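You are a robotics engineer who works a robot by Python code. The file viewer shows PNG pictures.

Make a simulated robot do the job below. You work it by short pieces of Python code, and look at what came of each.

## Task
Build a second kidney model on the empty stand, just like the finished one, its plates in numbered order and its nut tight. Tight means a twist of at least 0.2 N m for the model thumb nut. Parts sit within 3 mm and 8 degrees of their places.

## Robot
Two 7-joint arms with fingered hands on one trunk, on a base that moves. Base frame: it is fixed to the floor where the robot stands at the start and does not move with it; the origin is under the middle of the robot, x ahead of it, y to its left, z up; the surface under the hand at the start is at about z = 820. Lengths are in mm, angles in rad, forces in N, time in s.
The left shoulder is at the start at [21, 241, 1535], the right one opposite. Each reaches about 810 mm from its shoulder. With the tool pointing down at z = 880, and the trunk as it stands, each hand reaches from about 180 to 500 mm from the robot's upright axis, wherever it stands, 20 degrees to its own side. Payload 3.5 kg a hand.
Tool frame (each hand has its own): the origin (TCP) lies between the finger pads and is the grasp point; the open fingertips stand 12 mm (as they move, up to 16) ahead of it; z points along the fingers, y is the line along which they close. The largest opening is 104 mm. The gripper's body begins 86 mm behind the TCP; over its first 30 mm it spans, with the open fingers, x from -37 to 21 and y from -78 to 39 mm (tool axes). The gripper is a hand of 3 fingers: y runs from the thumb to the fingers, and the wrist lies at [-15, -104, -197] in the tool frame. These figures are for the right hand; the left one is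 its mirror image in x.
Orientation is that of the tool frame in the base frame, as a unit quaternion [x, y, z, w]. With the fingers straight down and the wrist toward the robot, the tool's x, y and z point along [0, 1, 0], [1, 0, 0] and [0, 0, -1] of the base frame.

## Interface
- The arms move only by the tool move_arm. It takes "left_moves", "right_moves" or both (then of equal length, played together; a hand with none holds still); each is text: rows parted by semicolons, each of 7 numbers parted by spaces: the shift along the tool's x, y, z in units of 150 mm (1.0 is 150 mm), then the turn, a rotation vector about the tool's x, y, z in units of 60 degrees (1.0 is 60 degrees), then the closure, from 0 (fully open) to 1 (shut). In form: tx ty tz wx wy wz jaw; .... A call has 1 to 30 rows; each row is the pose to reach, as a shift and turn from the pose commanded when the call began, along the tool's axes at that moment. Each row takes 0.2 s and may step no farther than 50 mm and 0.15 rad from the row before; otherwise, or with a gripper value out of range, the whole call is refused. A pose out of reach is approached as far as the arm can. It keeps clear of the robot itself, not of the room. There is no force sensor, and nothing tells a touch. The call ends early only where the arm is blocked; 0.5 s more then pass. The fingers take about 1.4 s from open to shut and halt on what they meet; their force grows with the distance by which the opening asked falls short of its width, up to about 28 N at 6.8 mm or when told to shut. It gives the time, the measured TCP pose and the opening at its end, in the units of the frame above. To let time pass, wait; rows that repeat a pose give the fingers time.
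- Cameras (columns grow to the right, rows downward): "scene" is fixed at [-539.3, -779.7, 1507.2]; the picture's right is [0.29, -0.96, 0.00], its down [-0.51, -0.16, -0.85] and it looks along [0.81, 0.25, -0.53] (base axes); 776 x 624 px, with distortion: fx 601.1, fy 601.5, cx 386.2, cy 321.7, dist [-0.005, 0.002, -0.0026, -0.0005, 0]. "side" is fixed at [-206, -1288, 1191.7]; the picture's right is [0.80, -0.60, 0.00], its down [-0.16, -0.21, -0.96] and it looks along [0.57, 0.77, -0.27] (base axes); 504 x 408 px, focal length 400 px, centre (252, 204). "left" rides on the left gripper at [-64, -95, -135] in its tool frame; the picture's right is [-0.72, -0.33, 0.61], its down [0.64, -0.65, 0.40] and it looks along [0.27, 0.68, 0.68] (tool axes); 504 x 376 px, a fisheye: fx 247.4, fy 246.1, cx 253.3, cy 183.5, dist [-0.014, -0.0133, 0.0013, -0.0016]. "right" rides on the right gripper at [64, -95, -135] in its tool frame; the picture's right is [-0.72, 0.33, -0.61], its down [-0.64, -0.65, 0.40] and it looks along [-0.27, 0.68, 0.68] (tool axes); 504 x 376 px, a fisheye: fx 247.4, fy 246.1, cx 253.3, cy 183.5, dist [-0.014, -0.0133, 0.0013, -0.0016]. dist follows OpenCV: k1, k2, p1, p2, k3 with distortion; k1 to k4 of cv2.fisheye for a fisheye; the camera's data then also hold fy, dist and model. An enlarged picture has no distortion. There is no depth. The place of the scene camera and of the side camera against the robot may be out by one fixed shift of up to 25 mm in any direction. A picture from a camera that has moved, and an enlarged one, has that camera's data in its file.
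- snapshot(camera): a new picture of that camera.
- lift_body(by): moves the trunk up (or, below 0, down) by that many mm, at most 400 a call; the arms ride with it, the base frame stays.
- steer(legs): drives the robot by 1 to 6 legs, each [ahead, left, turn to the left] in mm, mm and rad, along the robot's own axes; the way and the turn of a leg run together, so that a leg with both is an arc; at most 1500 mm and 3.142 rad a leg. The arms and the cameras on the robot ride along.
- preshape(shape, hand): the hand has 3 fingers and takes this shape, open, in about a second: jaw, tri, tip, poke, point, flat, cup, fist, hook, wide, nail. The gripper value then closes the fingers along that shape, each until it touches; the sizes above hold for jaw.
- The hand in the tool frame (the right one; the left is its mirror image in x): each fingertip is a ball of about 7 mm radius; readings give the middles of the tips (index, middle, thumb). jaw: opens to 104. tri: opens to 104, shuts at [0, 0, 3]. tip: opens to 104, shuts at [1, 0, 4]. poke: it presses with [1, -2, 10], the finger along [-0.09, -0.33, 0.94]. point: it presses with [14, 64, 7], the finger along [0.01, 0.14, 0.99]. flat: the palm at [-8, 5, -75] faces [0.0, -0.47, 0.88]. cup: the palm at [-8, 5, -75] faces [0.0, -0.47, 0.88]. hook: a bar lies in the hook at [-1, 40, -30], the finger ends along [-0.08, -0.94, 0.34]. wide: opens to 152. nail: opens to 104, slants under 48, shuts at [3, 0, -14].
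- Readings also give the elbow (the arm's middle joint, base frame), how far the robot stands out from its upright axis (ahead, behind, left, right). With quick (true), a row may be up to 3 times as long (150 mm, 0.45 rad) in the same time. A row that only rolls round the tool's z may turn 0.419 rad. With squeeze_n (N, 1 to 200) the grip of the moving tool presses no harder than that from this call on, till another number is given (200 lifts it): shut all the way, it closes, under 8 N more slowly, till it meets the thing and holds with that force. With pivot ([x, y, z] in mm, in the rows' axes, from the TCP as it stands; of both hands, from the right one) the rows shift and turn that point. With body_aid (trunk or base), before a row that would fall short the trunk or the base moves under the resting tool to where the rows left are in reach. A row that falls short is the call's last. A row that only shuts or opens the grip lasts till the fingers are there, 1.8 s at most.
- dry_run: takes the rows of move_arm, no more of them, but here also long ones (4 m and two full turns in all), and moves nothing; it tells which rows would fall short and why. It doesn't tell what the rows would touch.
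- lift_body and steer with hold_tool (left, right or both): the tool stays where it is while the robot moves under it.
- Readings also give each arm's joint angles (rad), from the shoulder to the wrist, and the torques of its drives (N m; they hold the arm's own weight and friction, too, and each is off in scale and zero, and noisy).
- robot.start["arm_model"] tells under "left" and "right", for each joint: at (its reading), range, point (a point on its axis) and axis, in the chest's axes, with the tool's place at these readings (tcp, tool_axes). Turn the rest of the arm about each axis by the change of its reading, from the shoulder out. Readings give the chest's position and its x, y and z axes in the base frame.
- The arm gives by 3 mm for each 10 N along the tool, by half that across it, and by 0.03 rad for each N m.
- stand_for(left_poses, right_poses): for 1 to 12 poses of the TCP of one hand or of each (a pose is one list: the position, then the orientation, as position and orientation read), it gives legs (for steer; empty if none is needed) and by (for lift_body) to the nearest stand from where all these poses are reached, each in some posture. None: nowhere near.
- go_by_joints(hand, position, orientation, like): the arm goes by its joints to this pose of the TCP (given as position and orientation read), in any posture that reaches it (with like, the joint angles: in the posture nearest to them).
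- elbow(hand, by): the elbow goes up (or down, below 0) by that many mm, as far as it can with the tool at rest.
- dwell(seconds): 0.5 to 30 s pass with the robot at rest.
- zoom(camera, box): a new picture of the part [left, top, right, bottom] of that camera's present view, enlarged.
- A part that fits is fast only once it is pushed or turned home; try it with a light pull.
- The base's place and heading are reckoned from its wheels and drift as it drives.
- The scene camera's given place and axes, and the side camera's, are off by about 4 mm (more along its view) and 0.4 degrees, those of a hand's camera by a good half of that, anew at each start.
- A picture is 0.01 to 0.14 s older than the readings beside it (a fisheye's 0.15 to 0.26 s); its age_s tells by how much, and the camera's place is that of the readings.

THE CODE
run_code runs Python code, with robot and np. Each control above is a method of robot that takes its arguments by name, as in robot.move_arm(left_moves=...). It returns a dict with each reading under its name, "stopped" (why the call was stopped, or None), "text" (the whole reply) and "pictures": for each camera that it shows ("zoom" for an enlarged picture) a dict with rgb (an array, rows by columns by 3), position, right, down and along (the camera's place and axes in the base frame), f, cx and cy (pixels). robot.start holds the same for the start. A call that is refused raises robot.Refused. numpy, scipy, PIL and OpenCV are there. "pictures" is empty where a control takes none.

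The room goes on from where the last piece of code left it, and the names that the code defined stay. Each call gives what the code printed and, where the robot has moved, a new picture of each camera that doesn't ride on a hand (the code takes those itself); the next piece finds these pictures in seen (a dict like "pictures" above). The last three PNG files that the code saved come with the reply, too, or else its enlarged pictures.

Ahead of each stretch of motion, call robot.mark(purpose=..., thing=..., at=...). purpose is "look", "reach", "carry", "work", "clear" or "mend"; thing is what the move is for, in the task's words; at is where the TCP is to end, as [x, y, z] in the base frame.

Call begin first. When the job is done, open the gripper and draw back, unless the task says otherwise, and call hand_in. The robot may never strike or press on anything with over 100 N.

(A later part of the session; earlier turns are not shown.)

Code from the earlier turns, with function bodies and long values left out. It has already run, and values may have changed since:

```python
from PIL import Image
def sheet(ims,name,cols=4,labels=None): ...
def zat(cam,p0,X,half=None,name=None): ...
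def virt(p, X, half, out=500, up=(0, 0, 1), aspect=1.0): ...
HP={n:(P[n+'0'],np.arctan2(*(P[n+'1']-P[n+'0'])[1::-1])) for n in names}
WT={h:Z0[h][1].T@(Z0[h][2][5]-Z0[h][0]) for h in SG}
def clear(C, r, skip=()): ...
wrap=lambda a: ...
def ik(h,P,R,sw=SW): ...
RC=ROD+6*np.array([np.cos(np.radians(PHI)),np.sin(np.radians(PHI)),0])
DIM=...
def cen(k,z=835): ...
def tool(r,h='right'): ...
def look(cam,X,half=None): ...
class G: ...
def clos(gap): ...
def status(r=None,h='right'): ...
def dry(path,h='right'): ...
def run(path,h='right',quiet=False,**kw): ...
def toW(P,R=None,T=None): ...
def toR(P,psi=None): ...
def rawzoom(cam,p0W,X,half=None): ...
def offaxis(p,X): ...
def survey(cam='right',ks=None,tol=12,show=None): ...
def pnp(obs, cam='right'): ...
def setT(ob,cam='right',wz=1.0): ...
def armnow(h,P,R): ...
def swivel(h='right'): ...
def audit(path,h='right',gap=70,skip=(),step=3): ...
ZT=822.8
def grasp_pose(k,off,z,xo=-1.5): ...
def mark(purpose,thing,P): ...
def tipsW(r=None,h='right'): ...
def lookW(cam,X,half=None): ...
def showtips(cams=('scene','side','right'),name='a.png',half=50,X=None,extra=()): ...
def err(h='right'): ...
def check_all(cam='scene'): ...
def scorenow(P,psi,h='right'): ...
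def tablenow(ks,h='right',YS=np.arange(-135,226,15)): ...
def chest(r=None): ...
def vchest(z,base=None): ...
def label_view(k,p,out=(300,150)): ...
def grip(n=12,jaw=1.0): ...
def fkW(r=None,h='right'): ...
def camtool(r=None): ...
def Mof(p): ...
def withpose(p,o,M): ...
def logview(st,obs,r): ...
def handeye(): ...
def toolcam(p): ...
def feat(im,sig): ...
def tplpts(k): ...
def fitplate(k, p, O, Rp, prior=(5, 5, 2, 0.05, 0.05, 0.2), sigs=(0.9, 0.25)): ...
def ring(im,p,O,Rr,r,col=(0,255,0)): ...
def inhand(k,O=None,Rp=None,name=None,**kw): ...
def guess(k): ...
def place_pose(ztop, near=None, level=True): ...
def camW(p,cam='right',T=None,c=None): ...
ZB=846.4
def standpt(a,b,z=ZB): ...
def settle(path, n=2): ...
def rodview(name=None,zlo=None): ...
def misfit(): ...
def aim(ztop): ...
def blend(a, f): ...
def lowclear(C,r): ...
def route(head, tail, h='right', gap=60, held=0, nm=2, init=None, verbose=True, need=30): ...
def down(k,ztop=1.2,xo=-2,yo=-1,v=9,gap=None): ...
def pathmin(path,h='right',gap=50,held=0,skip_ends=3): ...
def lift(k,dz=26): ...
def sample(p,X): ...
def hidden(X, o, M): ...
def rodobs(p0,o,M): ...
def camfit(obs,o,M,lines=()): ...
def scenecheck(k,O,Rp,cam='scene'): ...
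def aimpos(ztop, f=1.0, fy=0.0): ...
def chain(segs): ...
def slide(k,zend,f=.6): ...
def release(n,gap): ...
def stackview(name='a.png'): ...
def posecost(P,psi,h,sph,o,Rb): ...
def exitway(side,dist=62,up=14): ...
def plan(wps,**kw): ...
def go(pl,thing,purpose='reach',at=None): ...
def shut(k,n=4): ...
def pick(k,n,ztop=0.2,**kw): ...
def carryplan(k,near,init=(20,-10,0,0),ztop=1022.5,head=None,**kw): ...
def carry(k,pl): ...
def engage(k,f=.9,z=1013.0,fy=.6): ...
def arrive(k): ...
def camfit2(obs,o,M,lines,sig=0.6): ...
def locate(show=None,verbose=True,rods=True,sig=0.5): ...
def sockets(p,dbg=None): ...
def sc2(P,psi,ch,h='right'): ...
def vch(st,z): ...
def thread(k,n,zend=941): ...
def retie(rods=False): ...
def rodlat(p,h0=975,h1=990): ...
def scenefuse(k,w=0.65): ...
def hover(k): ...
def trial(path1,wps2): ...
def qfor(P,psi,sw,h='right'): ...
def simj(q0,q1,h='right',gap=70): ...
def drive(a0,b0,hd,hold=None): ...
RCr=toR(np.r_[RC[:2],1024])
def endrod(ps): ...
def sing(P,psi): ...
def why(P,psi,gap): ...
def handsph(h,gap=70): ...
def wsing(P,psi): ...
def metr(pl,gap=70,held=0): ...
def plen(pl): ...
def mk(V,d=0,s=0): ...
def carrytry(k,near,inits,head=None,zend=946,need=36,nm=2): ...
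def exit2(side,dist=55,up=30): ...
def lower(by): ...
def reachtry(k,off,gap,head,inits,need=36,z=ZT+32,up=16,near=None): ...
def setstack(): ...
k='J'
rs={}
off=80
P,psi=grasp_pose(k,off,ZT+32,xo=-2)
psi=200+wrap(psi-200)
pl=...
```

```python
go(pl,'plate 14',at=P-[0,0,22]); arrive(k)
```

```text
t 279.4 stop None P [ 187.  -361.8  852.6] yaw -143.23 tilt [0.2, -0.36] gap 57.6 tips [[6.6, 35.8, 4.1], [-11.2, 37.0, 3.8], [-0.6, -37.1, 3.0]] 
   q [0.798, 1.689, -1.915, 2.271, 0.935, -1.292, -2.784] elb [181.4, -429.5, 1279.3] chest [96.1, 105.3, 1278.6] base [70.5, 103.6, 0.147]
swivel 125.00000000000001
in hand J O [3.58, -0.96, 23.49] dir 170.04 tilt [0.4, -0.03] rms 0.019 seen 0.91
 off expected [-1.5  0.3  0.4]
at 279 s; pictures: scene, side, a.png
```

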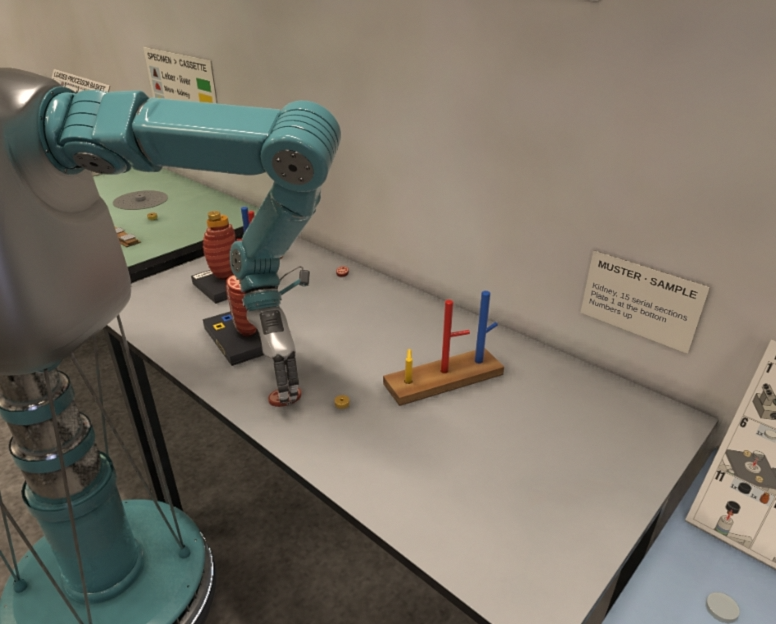

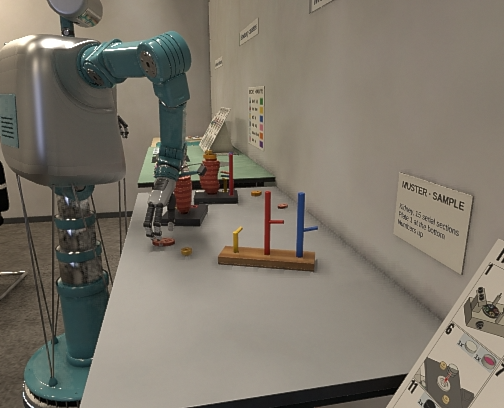

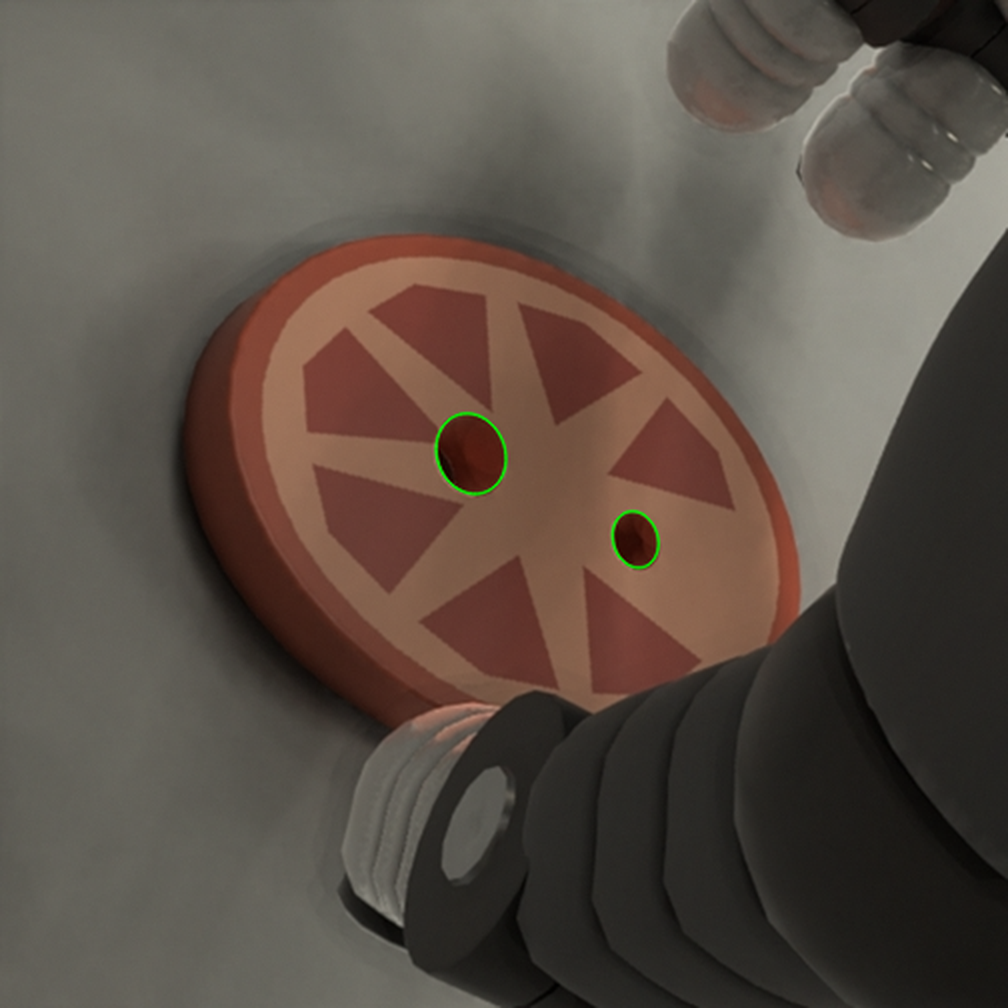

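```python
X=np.array([200,-467,832.]);NV={}
for cam in ('right','scene','side'):
    NV[cam]=lookW(cam,X,35)
NV['hO']=G.hO.copy();NV['hR']=G.hR.copy();NV['cmd']=G.cmd['right']
ims=[virt(NV[c],X,25,out=504)['rgb'] for c in ('right','scene','side')]
pick(k,14)
def carryman(k,near,V,ztop=1022.5,zend=974,head=()):
    hv=place_pose(ztop,near=near);tl=hv[2]*0.6
    wp=list(head)+[(np.array(v[:3],float),v[3],tl*(i+1)/(len(V)+1)) for i,v in enumerate(V)]+[(hv[0]+G.bias+[0,0,13],hv[1],tl),(hv[0]+G.bias,hv[1],tl)]
    pl=settle(plan(wp));e=pl[-1];q=pl[:-2]
    if len(q)>28: q=[q[i] for i in np.linspace(0,len(q)-1,28).round().astype(int)]
    t=dry(q+[(e[0]-[0,0,z],)+e[1:] for z in np.linspace(0,ztop-zend,3)[1:]])
    print(len(pl),round(plen(pl)),t[:110].replace('\n',' '));print(metr(pl,2*DIM[k][2],DIM[k][1]).round().astype(int).T[[0,1,2,3,5]]);return pl
pl=carryman(k,131,[(240,-330,940,172),(285,-285,1035,145)])
sheet(ims+[G.him],'a.png',2)
```

```text
gap 49.6 still closing
 gap 39.8 [[6.2, 24.1, 4.3], [-11.1, 25.9, 3.2], [0.1, -31.2, 3.1]]
in hand J O [6.16, -3.13, 2.39] dir 171.31 tilt [0.67, 0.0] rms 0.020 seen 0.80
in hand J O [6.12, -3.28, 2.19] dir 170.45 tilt [-0.6, 0.14] rms 0.020 seen 0.78
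 gap 37.9 [[6.1, 23.2, 4.8], [-11.5, 25.5, 3.8], [0.3, -29.7, 2.3]]
16 320 every row is in reach right fingertips at the last pose, as now bent (base frame): [[303.0, -194.0, 970.0], [3
[[296 299 303 306 309 311 312 309 308 307 300 295 297 297 297 297]
 [ 59  60  66  72  80  87  71  58  62  38  16  20  12  10  10  10]
 [ 13  20  32  48  66  86 110 138 166 176 176 177 166 164 164 164]
 [ 95 107 125 141 156 170 182 190 195 196 189 177 176 175 175 175]
 [ 54  57  66  80  98 118 143 176 192 192 180 171 164 162 162 162]]
at 283 s; pictures: scene, side, a.png
```

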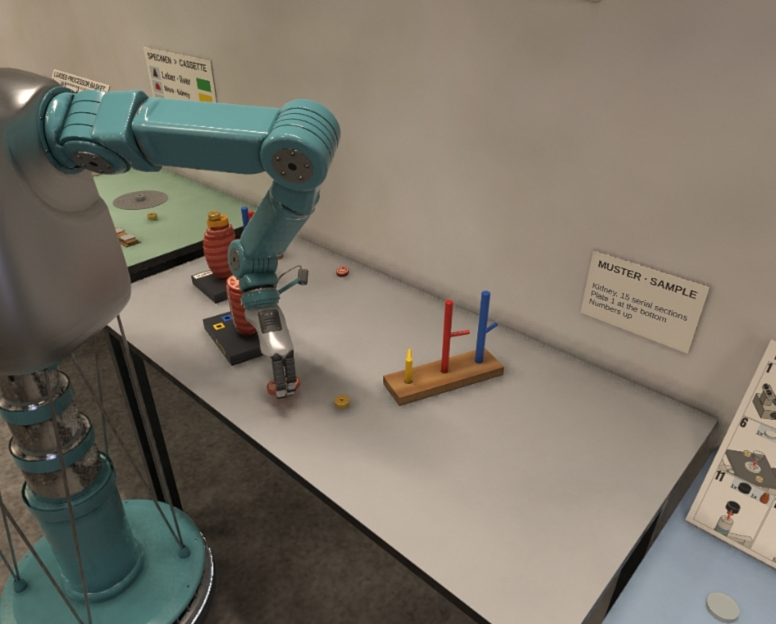

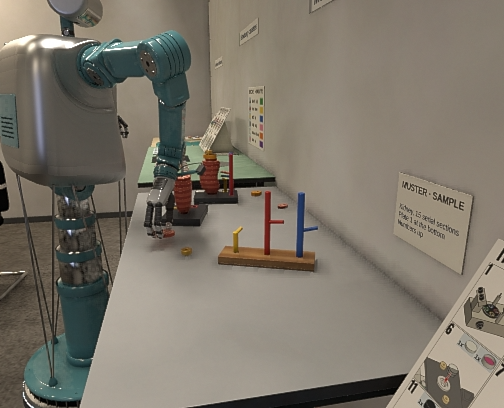

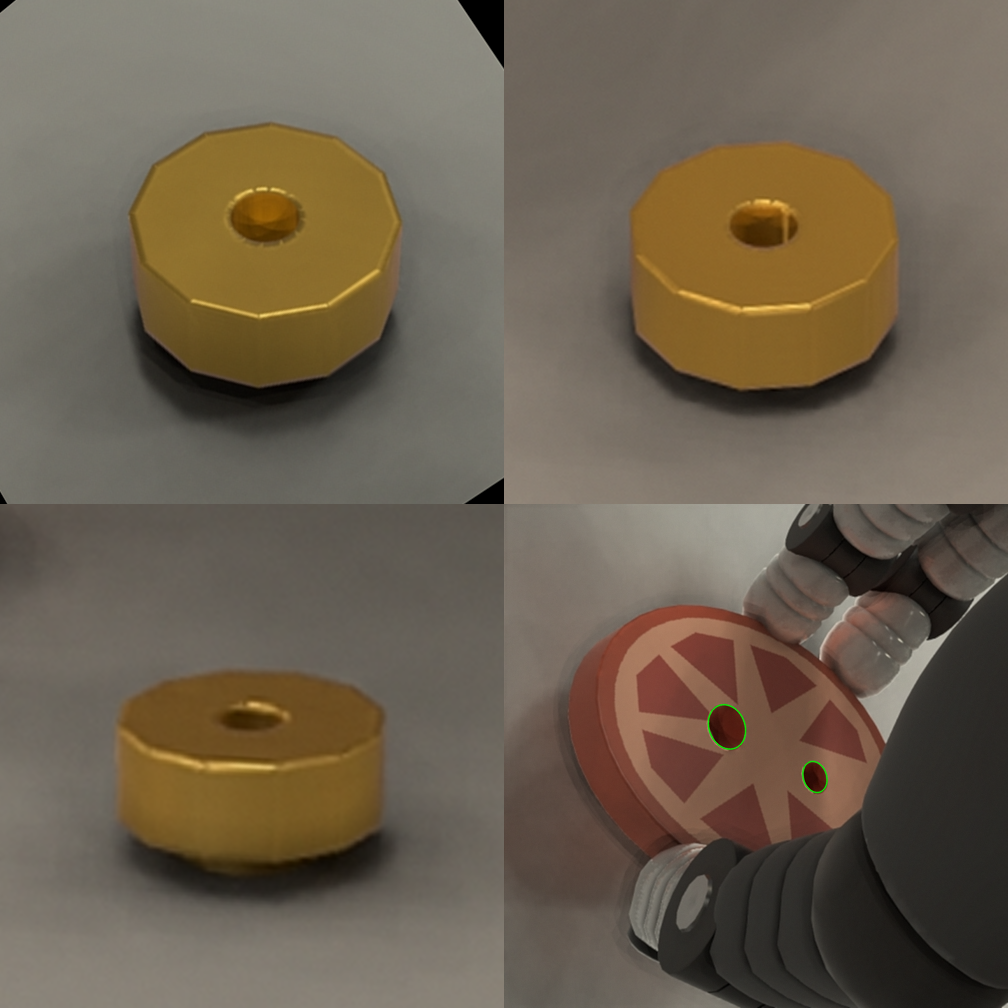

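```python
pl=carryman(k,131,[(240,-330,945,172),(287,-280,1046,145)])
carry(k,pl)
```

```text
16 330 every row is in reach right fingertips at the last pose, as now bent (base frame): [[303.0, -194.0, 970.0], [3
[[296 299 303 305 307 309 309 306 305 305 298 295 297 297 297 297]
 [ 59  61  67  73  82  88  71  60  63  42  23  21  12  10  10  10]
 [ 13  20  33  50  69  90 115 144 176 186 184 178 167 164 164 164]
 [ 95 107 125 141 156 169 181 189 193 194 188 177 176 175 175 175]
 [ 54  57  67  81 100 121 147 181 197 198 184 172 164 162 162 162]]
t 286.5 stop None P [ 323.  -207.9 1023.1] yaw 131.84 tilt [0.47, 0.06] gap 37.7 tips [[6.1, 23.2, 4.8], [-11.5, 25.5, 3.8], [0.3, -29.7, 2.3]] 
   q [1.203, 1.731, -1.407, 2.276, 2.101, -1.372, -1.74] elb [179.0, -427.1, 1293.9] chest [96.8, 106.0, 1282.2] base [70.5, 103.6, 0.147]
swivel 75.0
in hand J O [6.38, -3.58, 1.86] dir 170.62 tilt [-0.78, 0.37] rms 0.019 seen 0.78
 cam off [0.36, -0.47, -0.06] [-0.04, -0.02, -0.02] rms 0.000 sd [0.65, 0.97] ['red'] rod pts 0 stand [322.73, -217.72] 50.93
 scene: sideways -0.57, hand camera -1.09 (rod -0.15 q 110, rms 0.023 seen 0.98) used
 big hole off [-0.22, -0.72] top z 1022.7 yaw off -0.20 tilt [0.48, 0.25]
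at 287 s; pictures: scene, side, a.png
```

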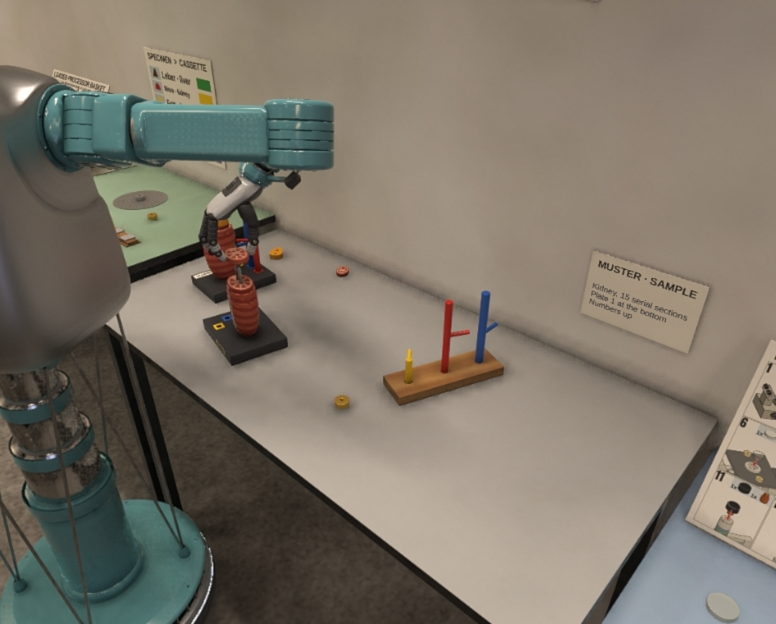

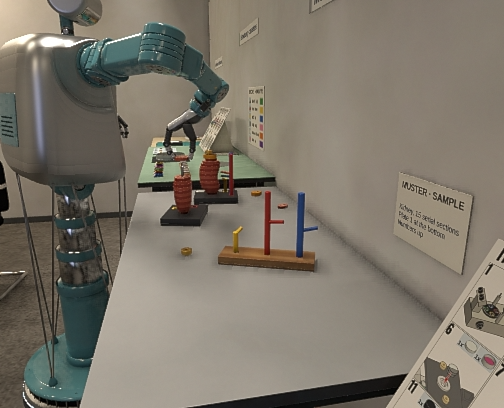

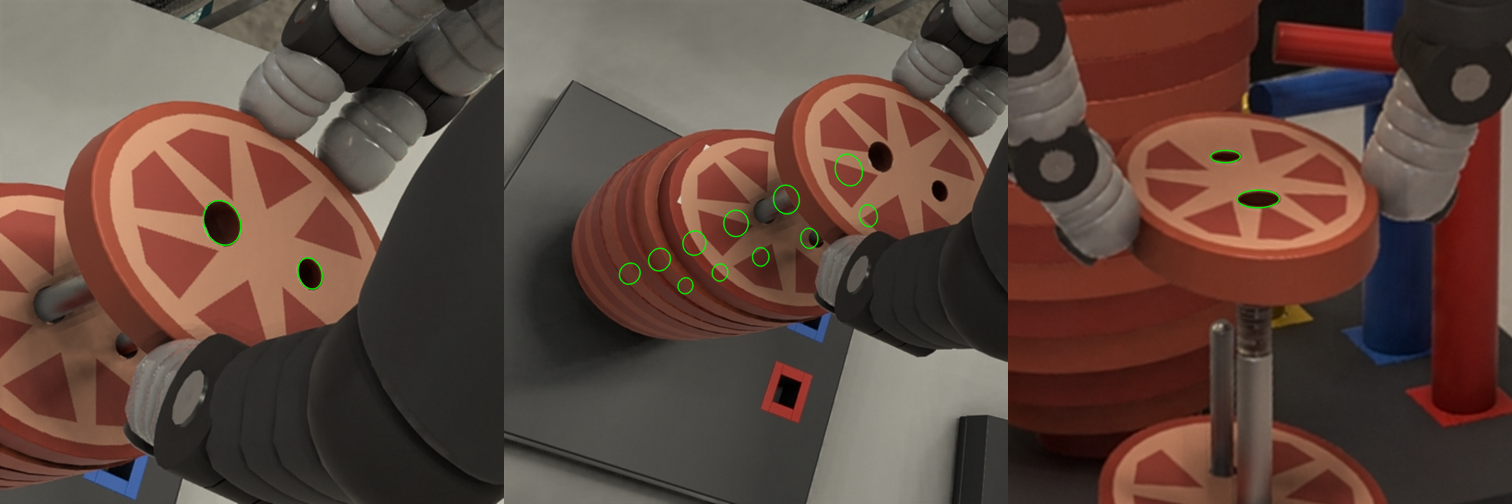

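```python
thread(k,14,zend=974)
```

```text
in hand J O [6.38, -3.68, 1.71] dir 170.64 tilt [-0.76, 0.36] rms 0.020 seen 0.78
 cam off [0.37, -0.48, -0.07] [-0.04, -0.02, -0.02] rms 0.000 sd [0.66, 0.99] ['red'] rod pts 0 stand [322.71, -217.69] 50.93
 scene: sideways 0.15, hand camera -0.57 (rod -0.20 q 80, rms 0.024 seen 0.99) used
 big hole off [0.04, -0.12] top z 1013.1 yaw off -0.11 tilt [0.45, 0.25]
 shift in grip -0.15 mm, 0.03 deg
engaged True
in hand J O [6.51, -3.76, 1.44] dir 170.84 tilt [-0.43, 0.43] rms 0.040 seen 0.70
at 289 s; pictures: scene, side, a.png
```

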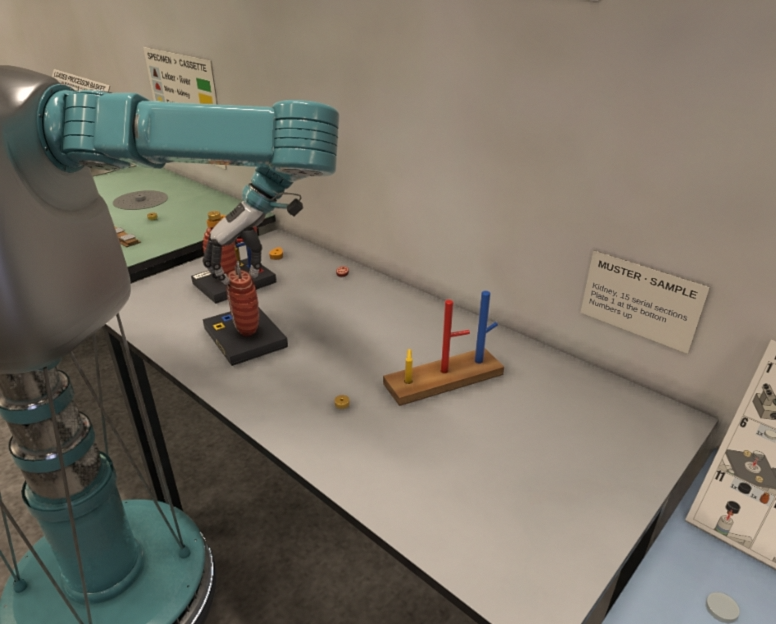

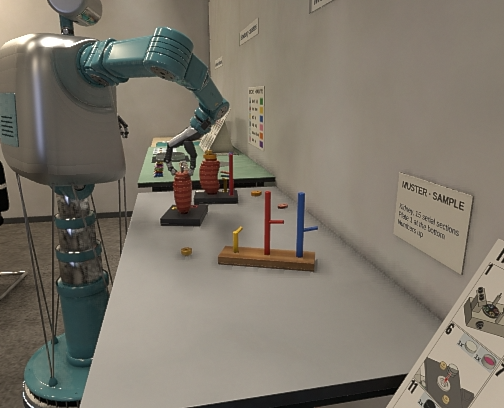

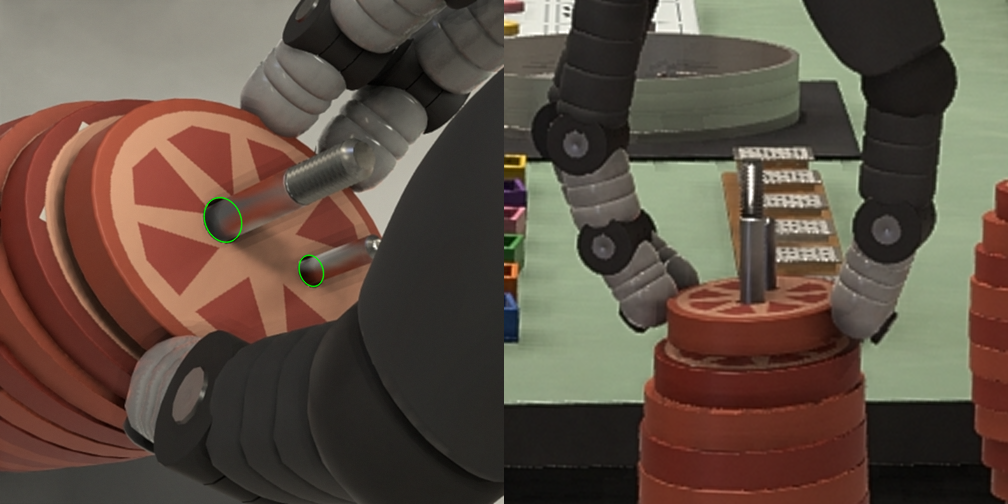

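```python
release(14,58); status(); setstack()
locate(rods=False)
X=np.r_[G.rod[:2],999];z=withpose(zat('right',G.pw,X,14),G.pw['position'],Mof(G.pw));z=zat('right',G.pw,X,14);TH=z
a=Image.fromarray(z['rgb']).resize((900,900),Image.LANCZOS);b=Image.fromarray(virt(look('scene',X,20),X,14,out=900)['rgb'])
Image.fromarray(np.hstack([a,b])).save('a.png')
k='D';rs={}
P0=G.cmd['right'][0];ps0=G.psi['right'];upx=[(P0+[0,0,25],ps0),(P0+[0,0,55],ps0)]
for off in (95,110):
    for hd in (exit2(1),upx,exit2(-1)):
        rs[off,len(rs)]=reachtry(k,off,46,hd,[(0,-40,30,0)],near=-70,up=30)
```

```text
t 291.0 stop None P [ 322.7 -208.   975.6] yaw 131.84 tilt [0.47, 0.06] gap 57.4 tips [[5.4, 36.2, 3.8], [-11.2, 36.6, 3.3], [0.4, -37.0, 2.7]] 
   q [1.112, 1.672, -1.492, 2.222, 2.011, -1.246, -1.801] elb [195.9, -428.9, 1282.6] chest [96.7, 106.0, 1282.2] base [70.5, 103.6, 0.147]
numpy/_core/fromnumeric.py:3860: RuntimeWarning: Mean of empty slice.
  return _methods._mean(a, axis=axis, dtype=dtype,
numpy/_core/_methods.py:144: RuntimeWarning: invalid value encountered in scalar divide
  ret = ret.dtype.type(ret / rcount)
 cam off [0.0, 0.0, 0.0] [0.0, 0.0, 0.0] rms nan sd [2.14, 2.1] [] rod pts 0 stand [322.71, -217.69] 50.93
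route [[340.0, -369.0, 1008.0, 32.0], [516.0, -431.0, 1007.0, -30.0]] min d 301 hand 25 low 62 body 184 margin 0.18 arm 4 max d 491
95 -74 34 690 d 295..530 hand 24 low 52 body 191 margin 0.16 arm 7 | right hand would fall sho | right hand would fall short: row 10, 11, 12, 13, 14, 15, 16, 17, 18, 19 (row 10: joint 2, 5 at its e
route [[471.0, -223.0, 1050.0, 48.0], [617.0, -258.0, 1063.0, -34.0]] min d 306 hand 25 low 73 body 184 margin 0.32 arm 10 max d 500
95 -74 33 577 d 298..530 hand 24 low 53 body 190 margin 0.35 arm 8 | every row is in reach
rig | every row is in reach right fingertips at the last pose, as now bent (base frame): [[291.0, -194.0, 
route [[497.0, -211.0, 1025.0, 48.0], [626.0, -249.0, 1056.0, -35.0]] min d 330 hand 25 low 73 body 186 margin 0.51 arm 10 max d 501
95 -74 33 561 d 306..530 hand 24 low 54 body 194 margin 0.51 arm 9 | every row is in reach
rig | every row is in reach right fingertips at the last pose, as now bent (base frame): [[291.0, -194.0, 
route [[339.0, -343.0, 1006.0, 38.0], [513.0, -330.0, 983.0, -9.0]] min d 301 hand 31 low 56 body 184 margin 0.18 arm -2 max d 470
110 -59 31 593 d 295..510 hand 22 low 52 body 189 margin 0.16 arm -4 | right hand would fall sho | every row is in reach right fingertips at the last pose, as now bent (base frame): [[288.0, -203.0, 
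route [[435.0, -236.0, 1041.0, 71.0], [549.0, -298.0, 998.0, 13.0]] min d 304 hand 25 low 58 body 182 margin 0.30 arm -1 max d 469
110 -59 30 510 d 297..510 hand 21 low 53 body 193 margin 0.34 arm -3 | every row is in reach
rig | every row is in reach right fingertips at the last pose, as now bent (base frame): [[288.0, -203.0, 
route [[460.0, -237.0, 984.0, 73.0], [554.0, -302.0, 966.0, 16.0]] min d 331 hand 29 low 54 body 184 margin 0.56 arm -1 max d 470
110 -59 31 482 d 306..510 hand 21 low 51 body 195 margin 0.58 arm -4 | every row is in reach
rig | every row is in reach right fingertips at the last pose, as now bent (base frame): [[288.0, -203.0,
at 291 s; pictures: scene, side, a.png
```

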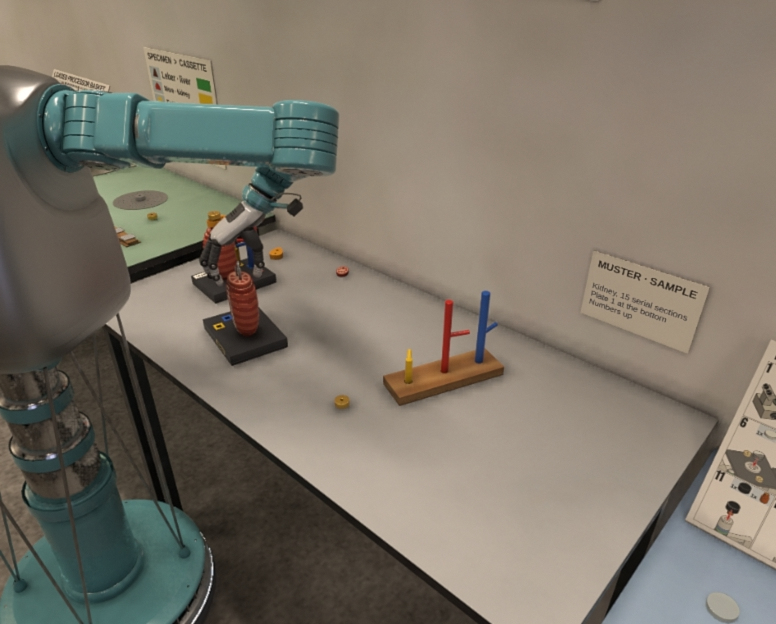

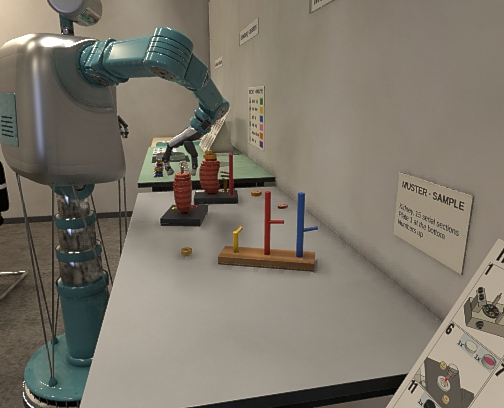

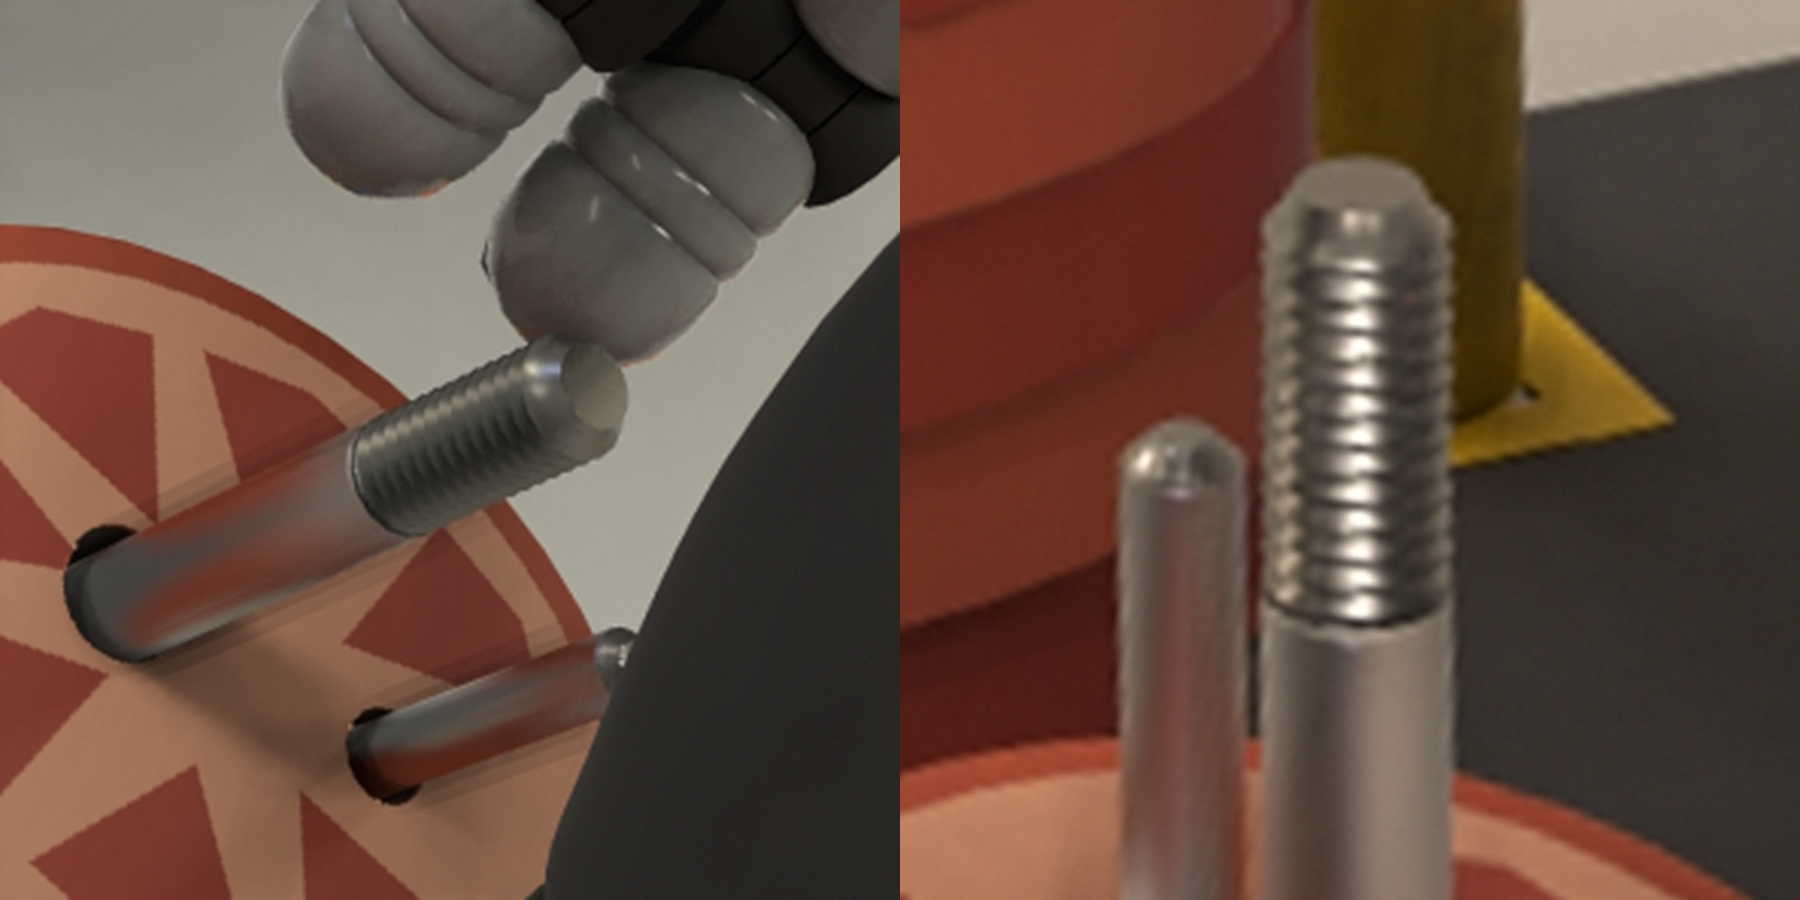

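```python
def armclear(pl,sws=(40,60,90,120)):
    o,Rb=chest();S=np.array([20,-240.5,0]);out=[]
    for P_,R_,j,ps in pl:
        s=ik('right',Rb.T@(P_-o),Rb.T@R_,np.radians(sws))
        if s is None: out.append([-99]*len(sws));continue
        q,E,W,mg,d=s;A=np.stack([S+(E-S)*.7,E,E+(W-E)*.3,E+(W-E)*.55,E+(W-E)*.8,np.tile(W,(len(E),1))],1)
        out.append(clear(toW(o)+A@Rb.T,np.array([56,70,56,48,48,48])))
    return np.array(out).round().astype(int).T
off=100;P,psi=grasp_pose(k,off,ZT+32,xo=-2);psi=-70+wrap(psi+70);print(P,psi,why(toW(P)-[0,0,22],psi,46))
for V in ([(430,-235,1010,80),(540,-275,975,15),(630,-282,925,-45)],[(440,-245,1015,75),(545,-290,975,10),(630,-285,930,-48)]):
    pl=settle(plan(exit2(-1,50,36)+[(np.array(v[:3],float),v[3]) for v in V]+[(P+[-3,0,22],psi+1),(P,psi)],jaw=clos(46),jspan=(.3,.7)))
    print(len(pl),round(plen(pl)),dry(pl)[:100].replace('\n',' '));print(metr(pl,58).round().astype(int).T[:3]);print(armclear(pl))
```

```text
[ 670.3 -277.7  853.5] -69.00477673439195 [('wall', 22.0, 6)]
31 472 every row is in reach right fingertips at the last pose, as now bent (base frame): [[688.0, -310.0, 
[[307 310 334 345 350 352 353 354 355 356 358 359 360 361 362 362 363 366 370 377 388 402 419 440 463 491 515 521 523 523 523]
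 [ 16  29  42  45  49  53  59  67  79  94 103 111 120 127 125 126 126 112 100  89  78  67  55  44  34  25  19  18  18  18  18]
 [132 149 154 154 154 154 154 153 154 156 159 159 153 148 142 136 130 125 119 113 106  98  90  79  68  50  25  14  11  11  11]]
[[ 93  87  80  89  98 106 113 119 124 126 126 124 120 115 109 101  92  83  73  63  54  46  37  23  12   7   5   4   3   3   3]
 [135 140 138 146 154 161 168 173 177 178 177 175 170 164 157 149 141 133 125 116 106  97  90  85  72  60  50  46  45  45  45]
 [158 177 189 195 198 202 205 207 208 208 208 206 201 196 189 182 175 169 165 162 161 155 135 115  97  80  63  57  55  55  55]
 [158 177 195 201 203 204 205 207 208 208 208 206 201 196 190 183 178 174 172 172 175 155 135 115  97  80  63  57  55  55  55]]
32 485 every row is in reach right fingertips at the last pose, as now bent (base frame): [[688.0, -310.0, 
[[307 310 332 346 353 356 358 359 359 360 361 363 364 365 366 367 367 368 369 372 378 387 399 415 436 461 492 515 521 523 523 523]
 [ 15  29  43  47  52  58  63  70  80  93 107 115 123 131 136 132 131 118 106  95  86  77  67  56  45  35  25  19  18  18  18  18]
 [132 149 155 157 157 158 158 158 159 162 166 167 162 157 150 143 137 131 126 121 116 111 104  96  86  73  51  25  14  11  11  11]]
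[[ 93  87  80  89  98 106 114 121 126 130 131 131 129 125 120 113 105  96  86  76  66  57  50  39  26  14   7   5   4   3   3   3]
 [135 140 138 146 154 162 169 175 181 184 185 184 181 176 170 163 155 146 137 129 120 110 101  94  88  74  60  50  46  45  45  45]
 [157 176 189 197 201 199 199 201 202 203 203 203 203 202 202 195 187 180 173 168 165 165 161 142 122 102  80  63  57  55  55  55]
 [157 176 196 204 201 199 199 201 202 203 203 203 203 202 202 196 189 182 178 175 175 179 161 142 122 102  80  63  57  55  55  55]]
at 291 s; pictures: scene, side
```

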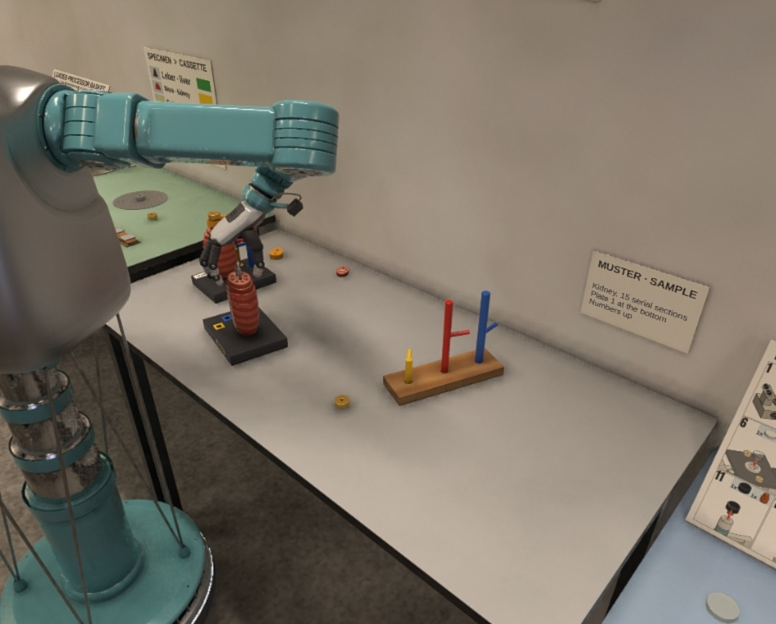

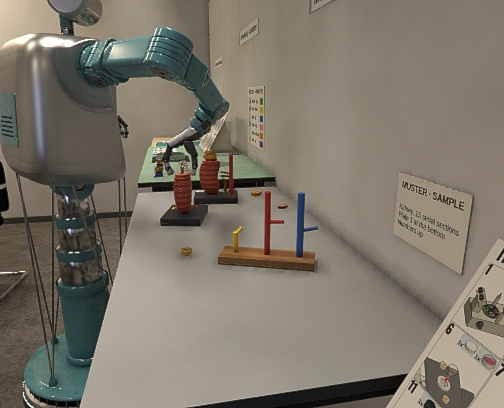

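```python
V=[(430,-235,1010,80),(540,-275,975,15),(630,-282,925,-45)]
pl=settle(plan(exit2(-1,50,36)+[(np.array(v[:3],float),v[3]) for v in V]+[(P+[-3,0,22],psi+1),(P,psi)],jaw=clos(46),jspan=(.3,.7)))
def swnow(h='right'):
    o,Rb=chest();S=o+Rb@[20,-240.5,0];Pm,Rm=tool(G.r,h);W=Pm+Rm@WT[h];E=np.array(G.r['right_elbow']);u=(W-S)/np.linalg.norm(W-S);dn=Rb@[0,0,-1.]
    n1=dn-u*(dn@u);n1/=np.linalg.norm(n1);n2=-np.cross(u,n1);return np.degrees(np.arctan2((E-S)@n2,(E-S)@n1))
print(swnow())
assert dry(pl).startswith('every')
mark('reach','plate 15',P-[0,0,22]);run(pl[:22]);s=swnow();print('swivel',s)
assert s>68 and dry(pl[22:]).startswith('every')
run(pl[22:]);print(swnow());arrive(k)
```

```text
103.15293192134435
t 295.9 stop None P [ 607.7 -283.4  943.6] yaw -30.82 tilt [0.31, -0.09] gap 46.3 tips [[6.4, 30.0, 3.9], [-11.2, 30.9, 4.4], [0.3, -32.3, 2.6]] 
   q [1.087, 1.285, -1.384, 1.819, 0.646, -1.138, 1.497] elb [289.5, -393.1, 1225.3] chest [95.5, 105.9, 1282.6] base [70.5, 103.6, 0.147]
swivel 94.06401564431428
t 297.8 stop None P [ 668.5 -279.4  854.4] yaw -68.80 tilt [0.18, -0.32] gap 46.1 tips [[6.4, 30.0, 3.9], [-11.2, 30.9, 4.4], [0.3, -32.3, 2.6]] 
   q [1.066, 0.771, -1.367, 1.115, 0.627, -1.36, 1.899] elb [380.4, -288.2, 1160.5] chest [95.6, 105.9, 1282.3] base [70.5, 103.6, 0.147]
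89.13112852119073
in hand D O [7.51, 0.39, 24.62] dir -169.77 tilt [0.25, -0.24] rms 0.015 seen 0.88
 off expected [ 0.6 -1.2  1.5]
at 298 s; pictures: scene, side, a.png
```

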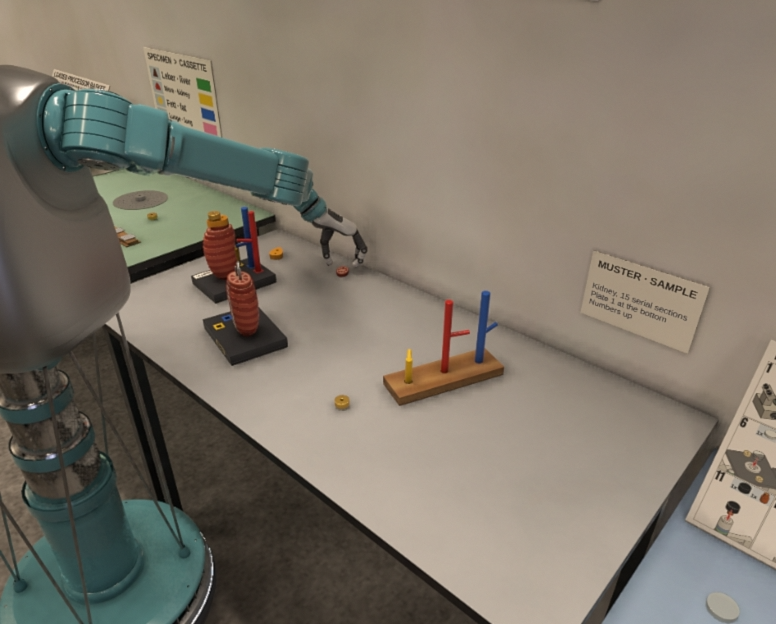

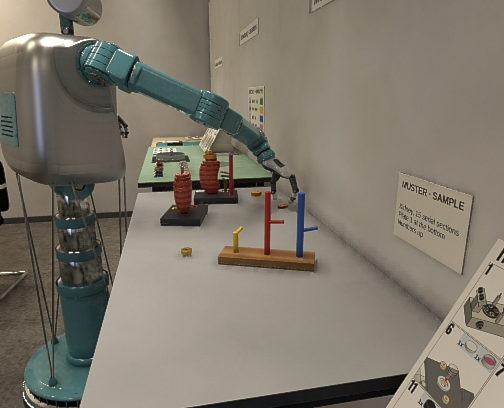

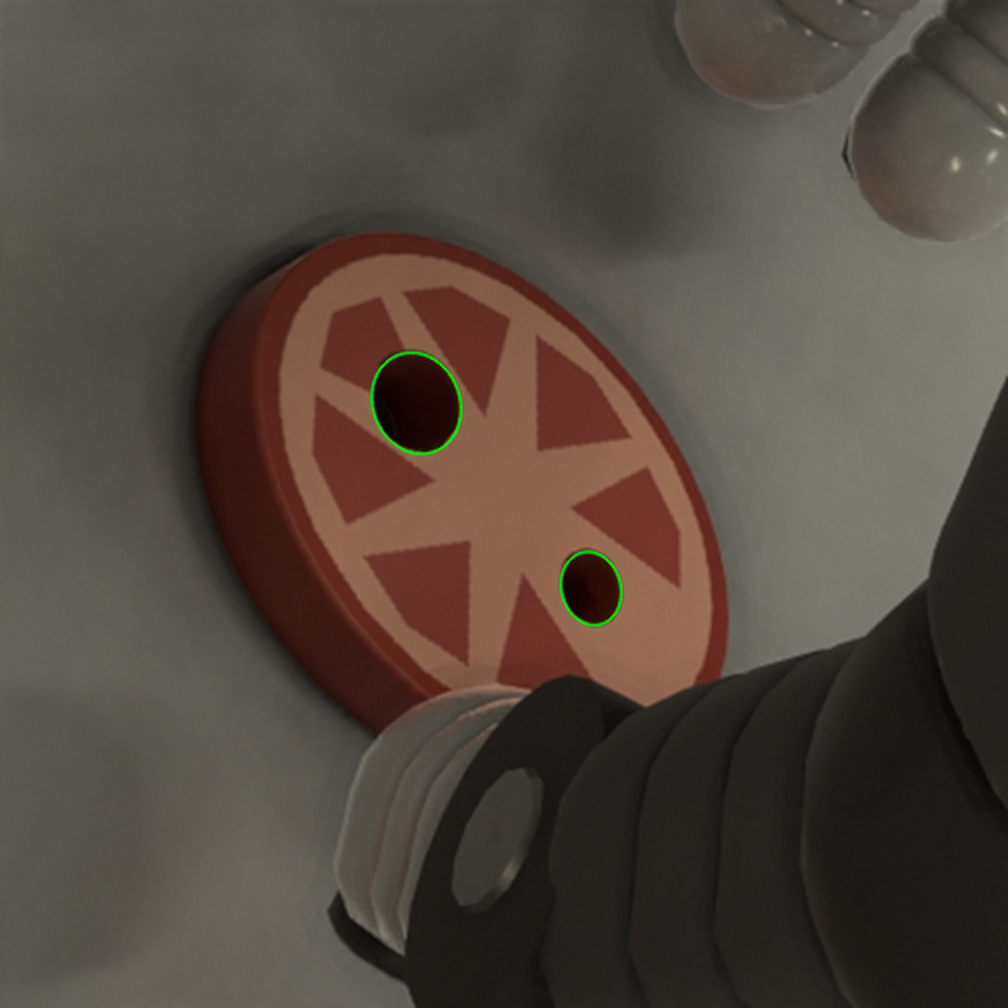

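```python
pick(k,15);print(swnow())
pl=carryman(k,151,[(625,-278,925,-40),(530,-262,990,25),(410,-228,1048,100)],zend=983);print(armclear(pl))
```

```text
gap 33.9 still closing
 gap 22.6 [[5.6, 16.2, 4.9], [-11.0, 17.4, 4.0], [0.3, -23.9, 3.6]]
in hand D O [5.43, -0.97, 3.27] dir -170.68 tilt [0.5, 0.04] rms 0.020 seen 0.70
Traceback (most recent call last):
  File "code140", line 1, in <module>
    pick(k,15);print(swnow())
    ~~~~^^^^^^
  File "code62", line 8, in pick
    assert G.hO[2]<2.7,'shallow'
           ^^^^^^^^^^^
AssertionError: shallow
at 301 s; pictures: scene, side, 1386_zoom.png
```

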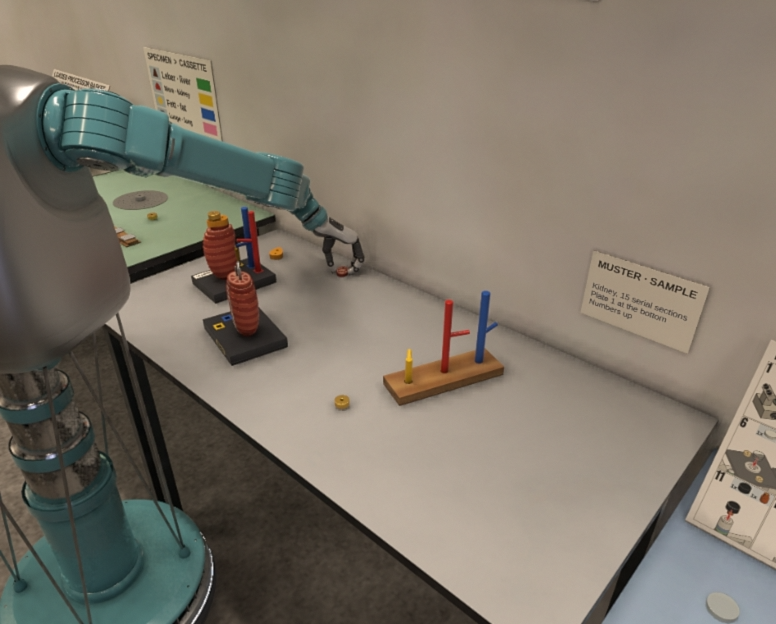

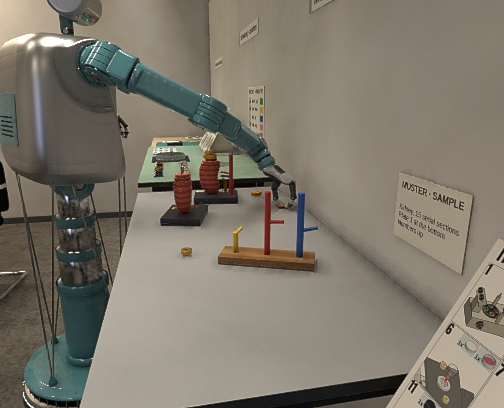

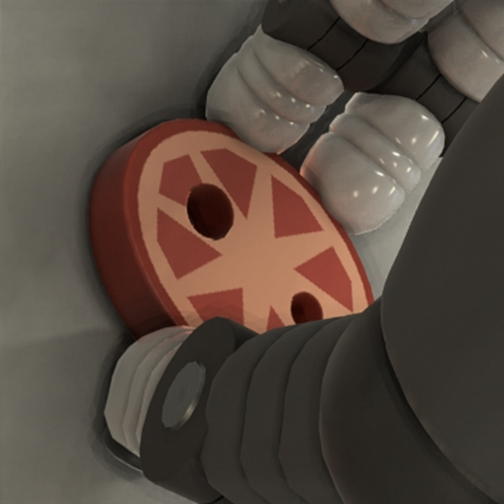

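```python
mark('carry','plate 15',toR(np.r_[RC[:2],ZB+9*15+3]))
P0,R0=G.cmd['right'];run(plan([(P0+[0,0,20],G.psi['right'])],v=10,ease=2,hold=1),quiet=True);inhand(k);print(G.r['right_finger_gap'],G.r['right_fingertips'],G.r['time_s'],swnow())
X=toW(G.cmd['right'][0]);sheet([G.him]+[virt(lookW(c,X,45),X,35,out=504)['rgb'] for c in ('scene','side')],'a.png',3)
pl=carryman(k,151,[(625,-278,925,-40),(530,-262,990,25),(410,-228,1048,100)],zend=983);print(armclear(pl));inhand(k)
```

```text
in hand D O [5.47, -1.19, 3.08] dir -170.94 tilt [-0.16, 0.46] rms 0.016 seen 0.69
22.3 [[7.3, 17.3, 4.4], [-11.0, 17.4, 4.0], [0.1, -23.7, 3.0]] 302.0 85.68623058994172
32 449 every row is in reach right fingertips at the last pose, as now bent (base frame): [[304.0, -206.0, 979.0], [3
[[516 494 464 438 418 401 387 377 370 365 362 361 361 361 362 363 363 363 363 361 358 354 348 341 331 321 308 299 301 301 301 301]
 [ 31  38  49  60  72  84  95 105 116 127 134 130 129 130 129 119 110 102  95  89  79  67  55  44  34  28  23  18   7   5   5   5]
 [ 12  29  52  72  85  96 105 114 121 128 134 141 149 157 165 173 178 182 185 187 188 188 188 188 187 186 183 179 167 165 165 165]
 [369 352 327 306 288 273 261 253 247 243 242 242 244 246 248 250 251 252 252 250 248 244 238 227 216 203 190 181 180 180 180 180]
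 [ -9 -12  -4  10  58  98 107 145 127 137 113 121  94 136 143 148 153 156 191 192 191 188 184 180 207 201 195 188 179 177 177 177]]
[[  1   1  10  24  39  47  55  64  74  83  92 100 108 116 122 127 129 131 131 131 128 125 122 118 114 110 104  97  92  91  91  91]
 [ 46  53  68  83  89  98 108 118 128 135 144 152 160 169 176 182 186 190 191 192 191 188 184 180 175 170 163 158 152 150 150 150]
 [ 56  67  89 113 135 157 162 164 168 173 179 187 195 201 200 198 196 195 195 195 196 199 204 210 219 217 210 202 192 190 190 190]
 [ 56  67  89 113 135 157 176 174 175 178 183 189 197 201 200 198 196 195 195 195 196 199 204 210 219 219 211 203 193 190 190 190]]
in hand D O [5.48, -1.22, 3.05] dir -170.97 tilt [-0.2, 0.46] rms 0.016 seen 0.69
at 302 s; pictures: scene, side, a.png
```

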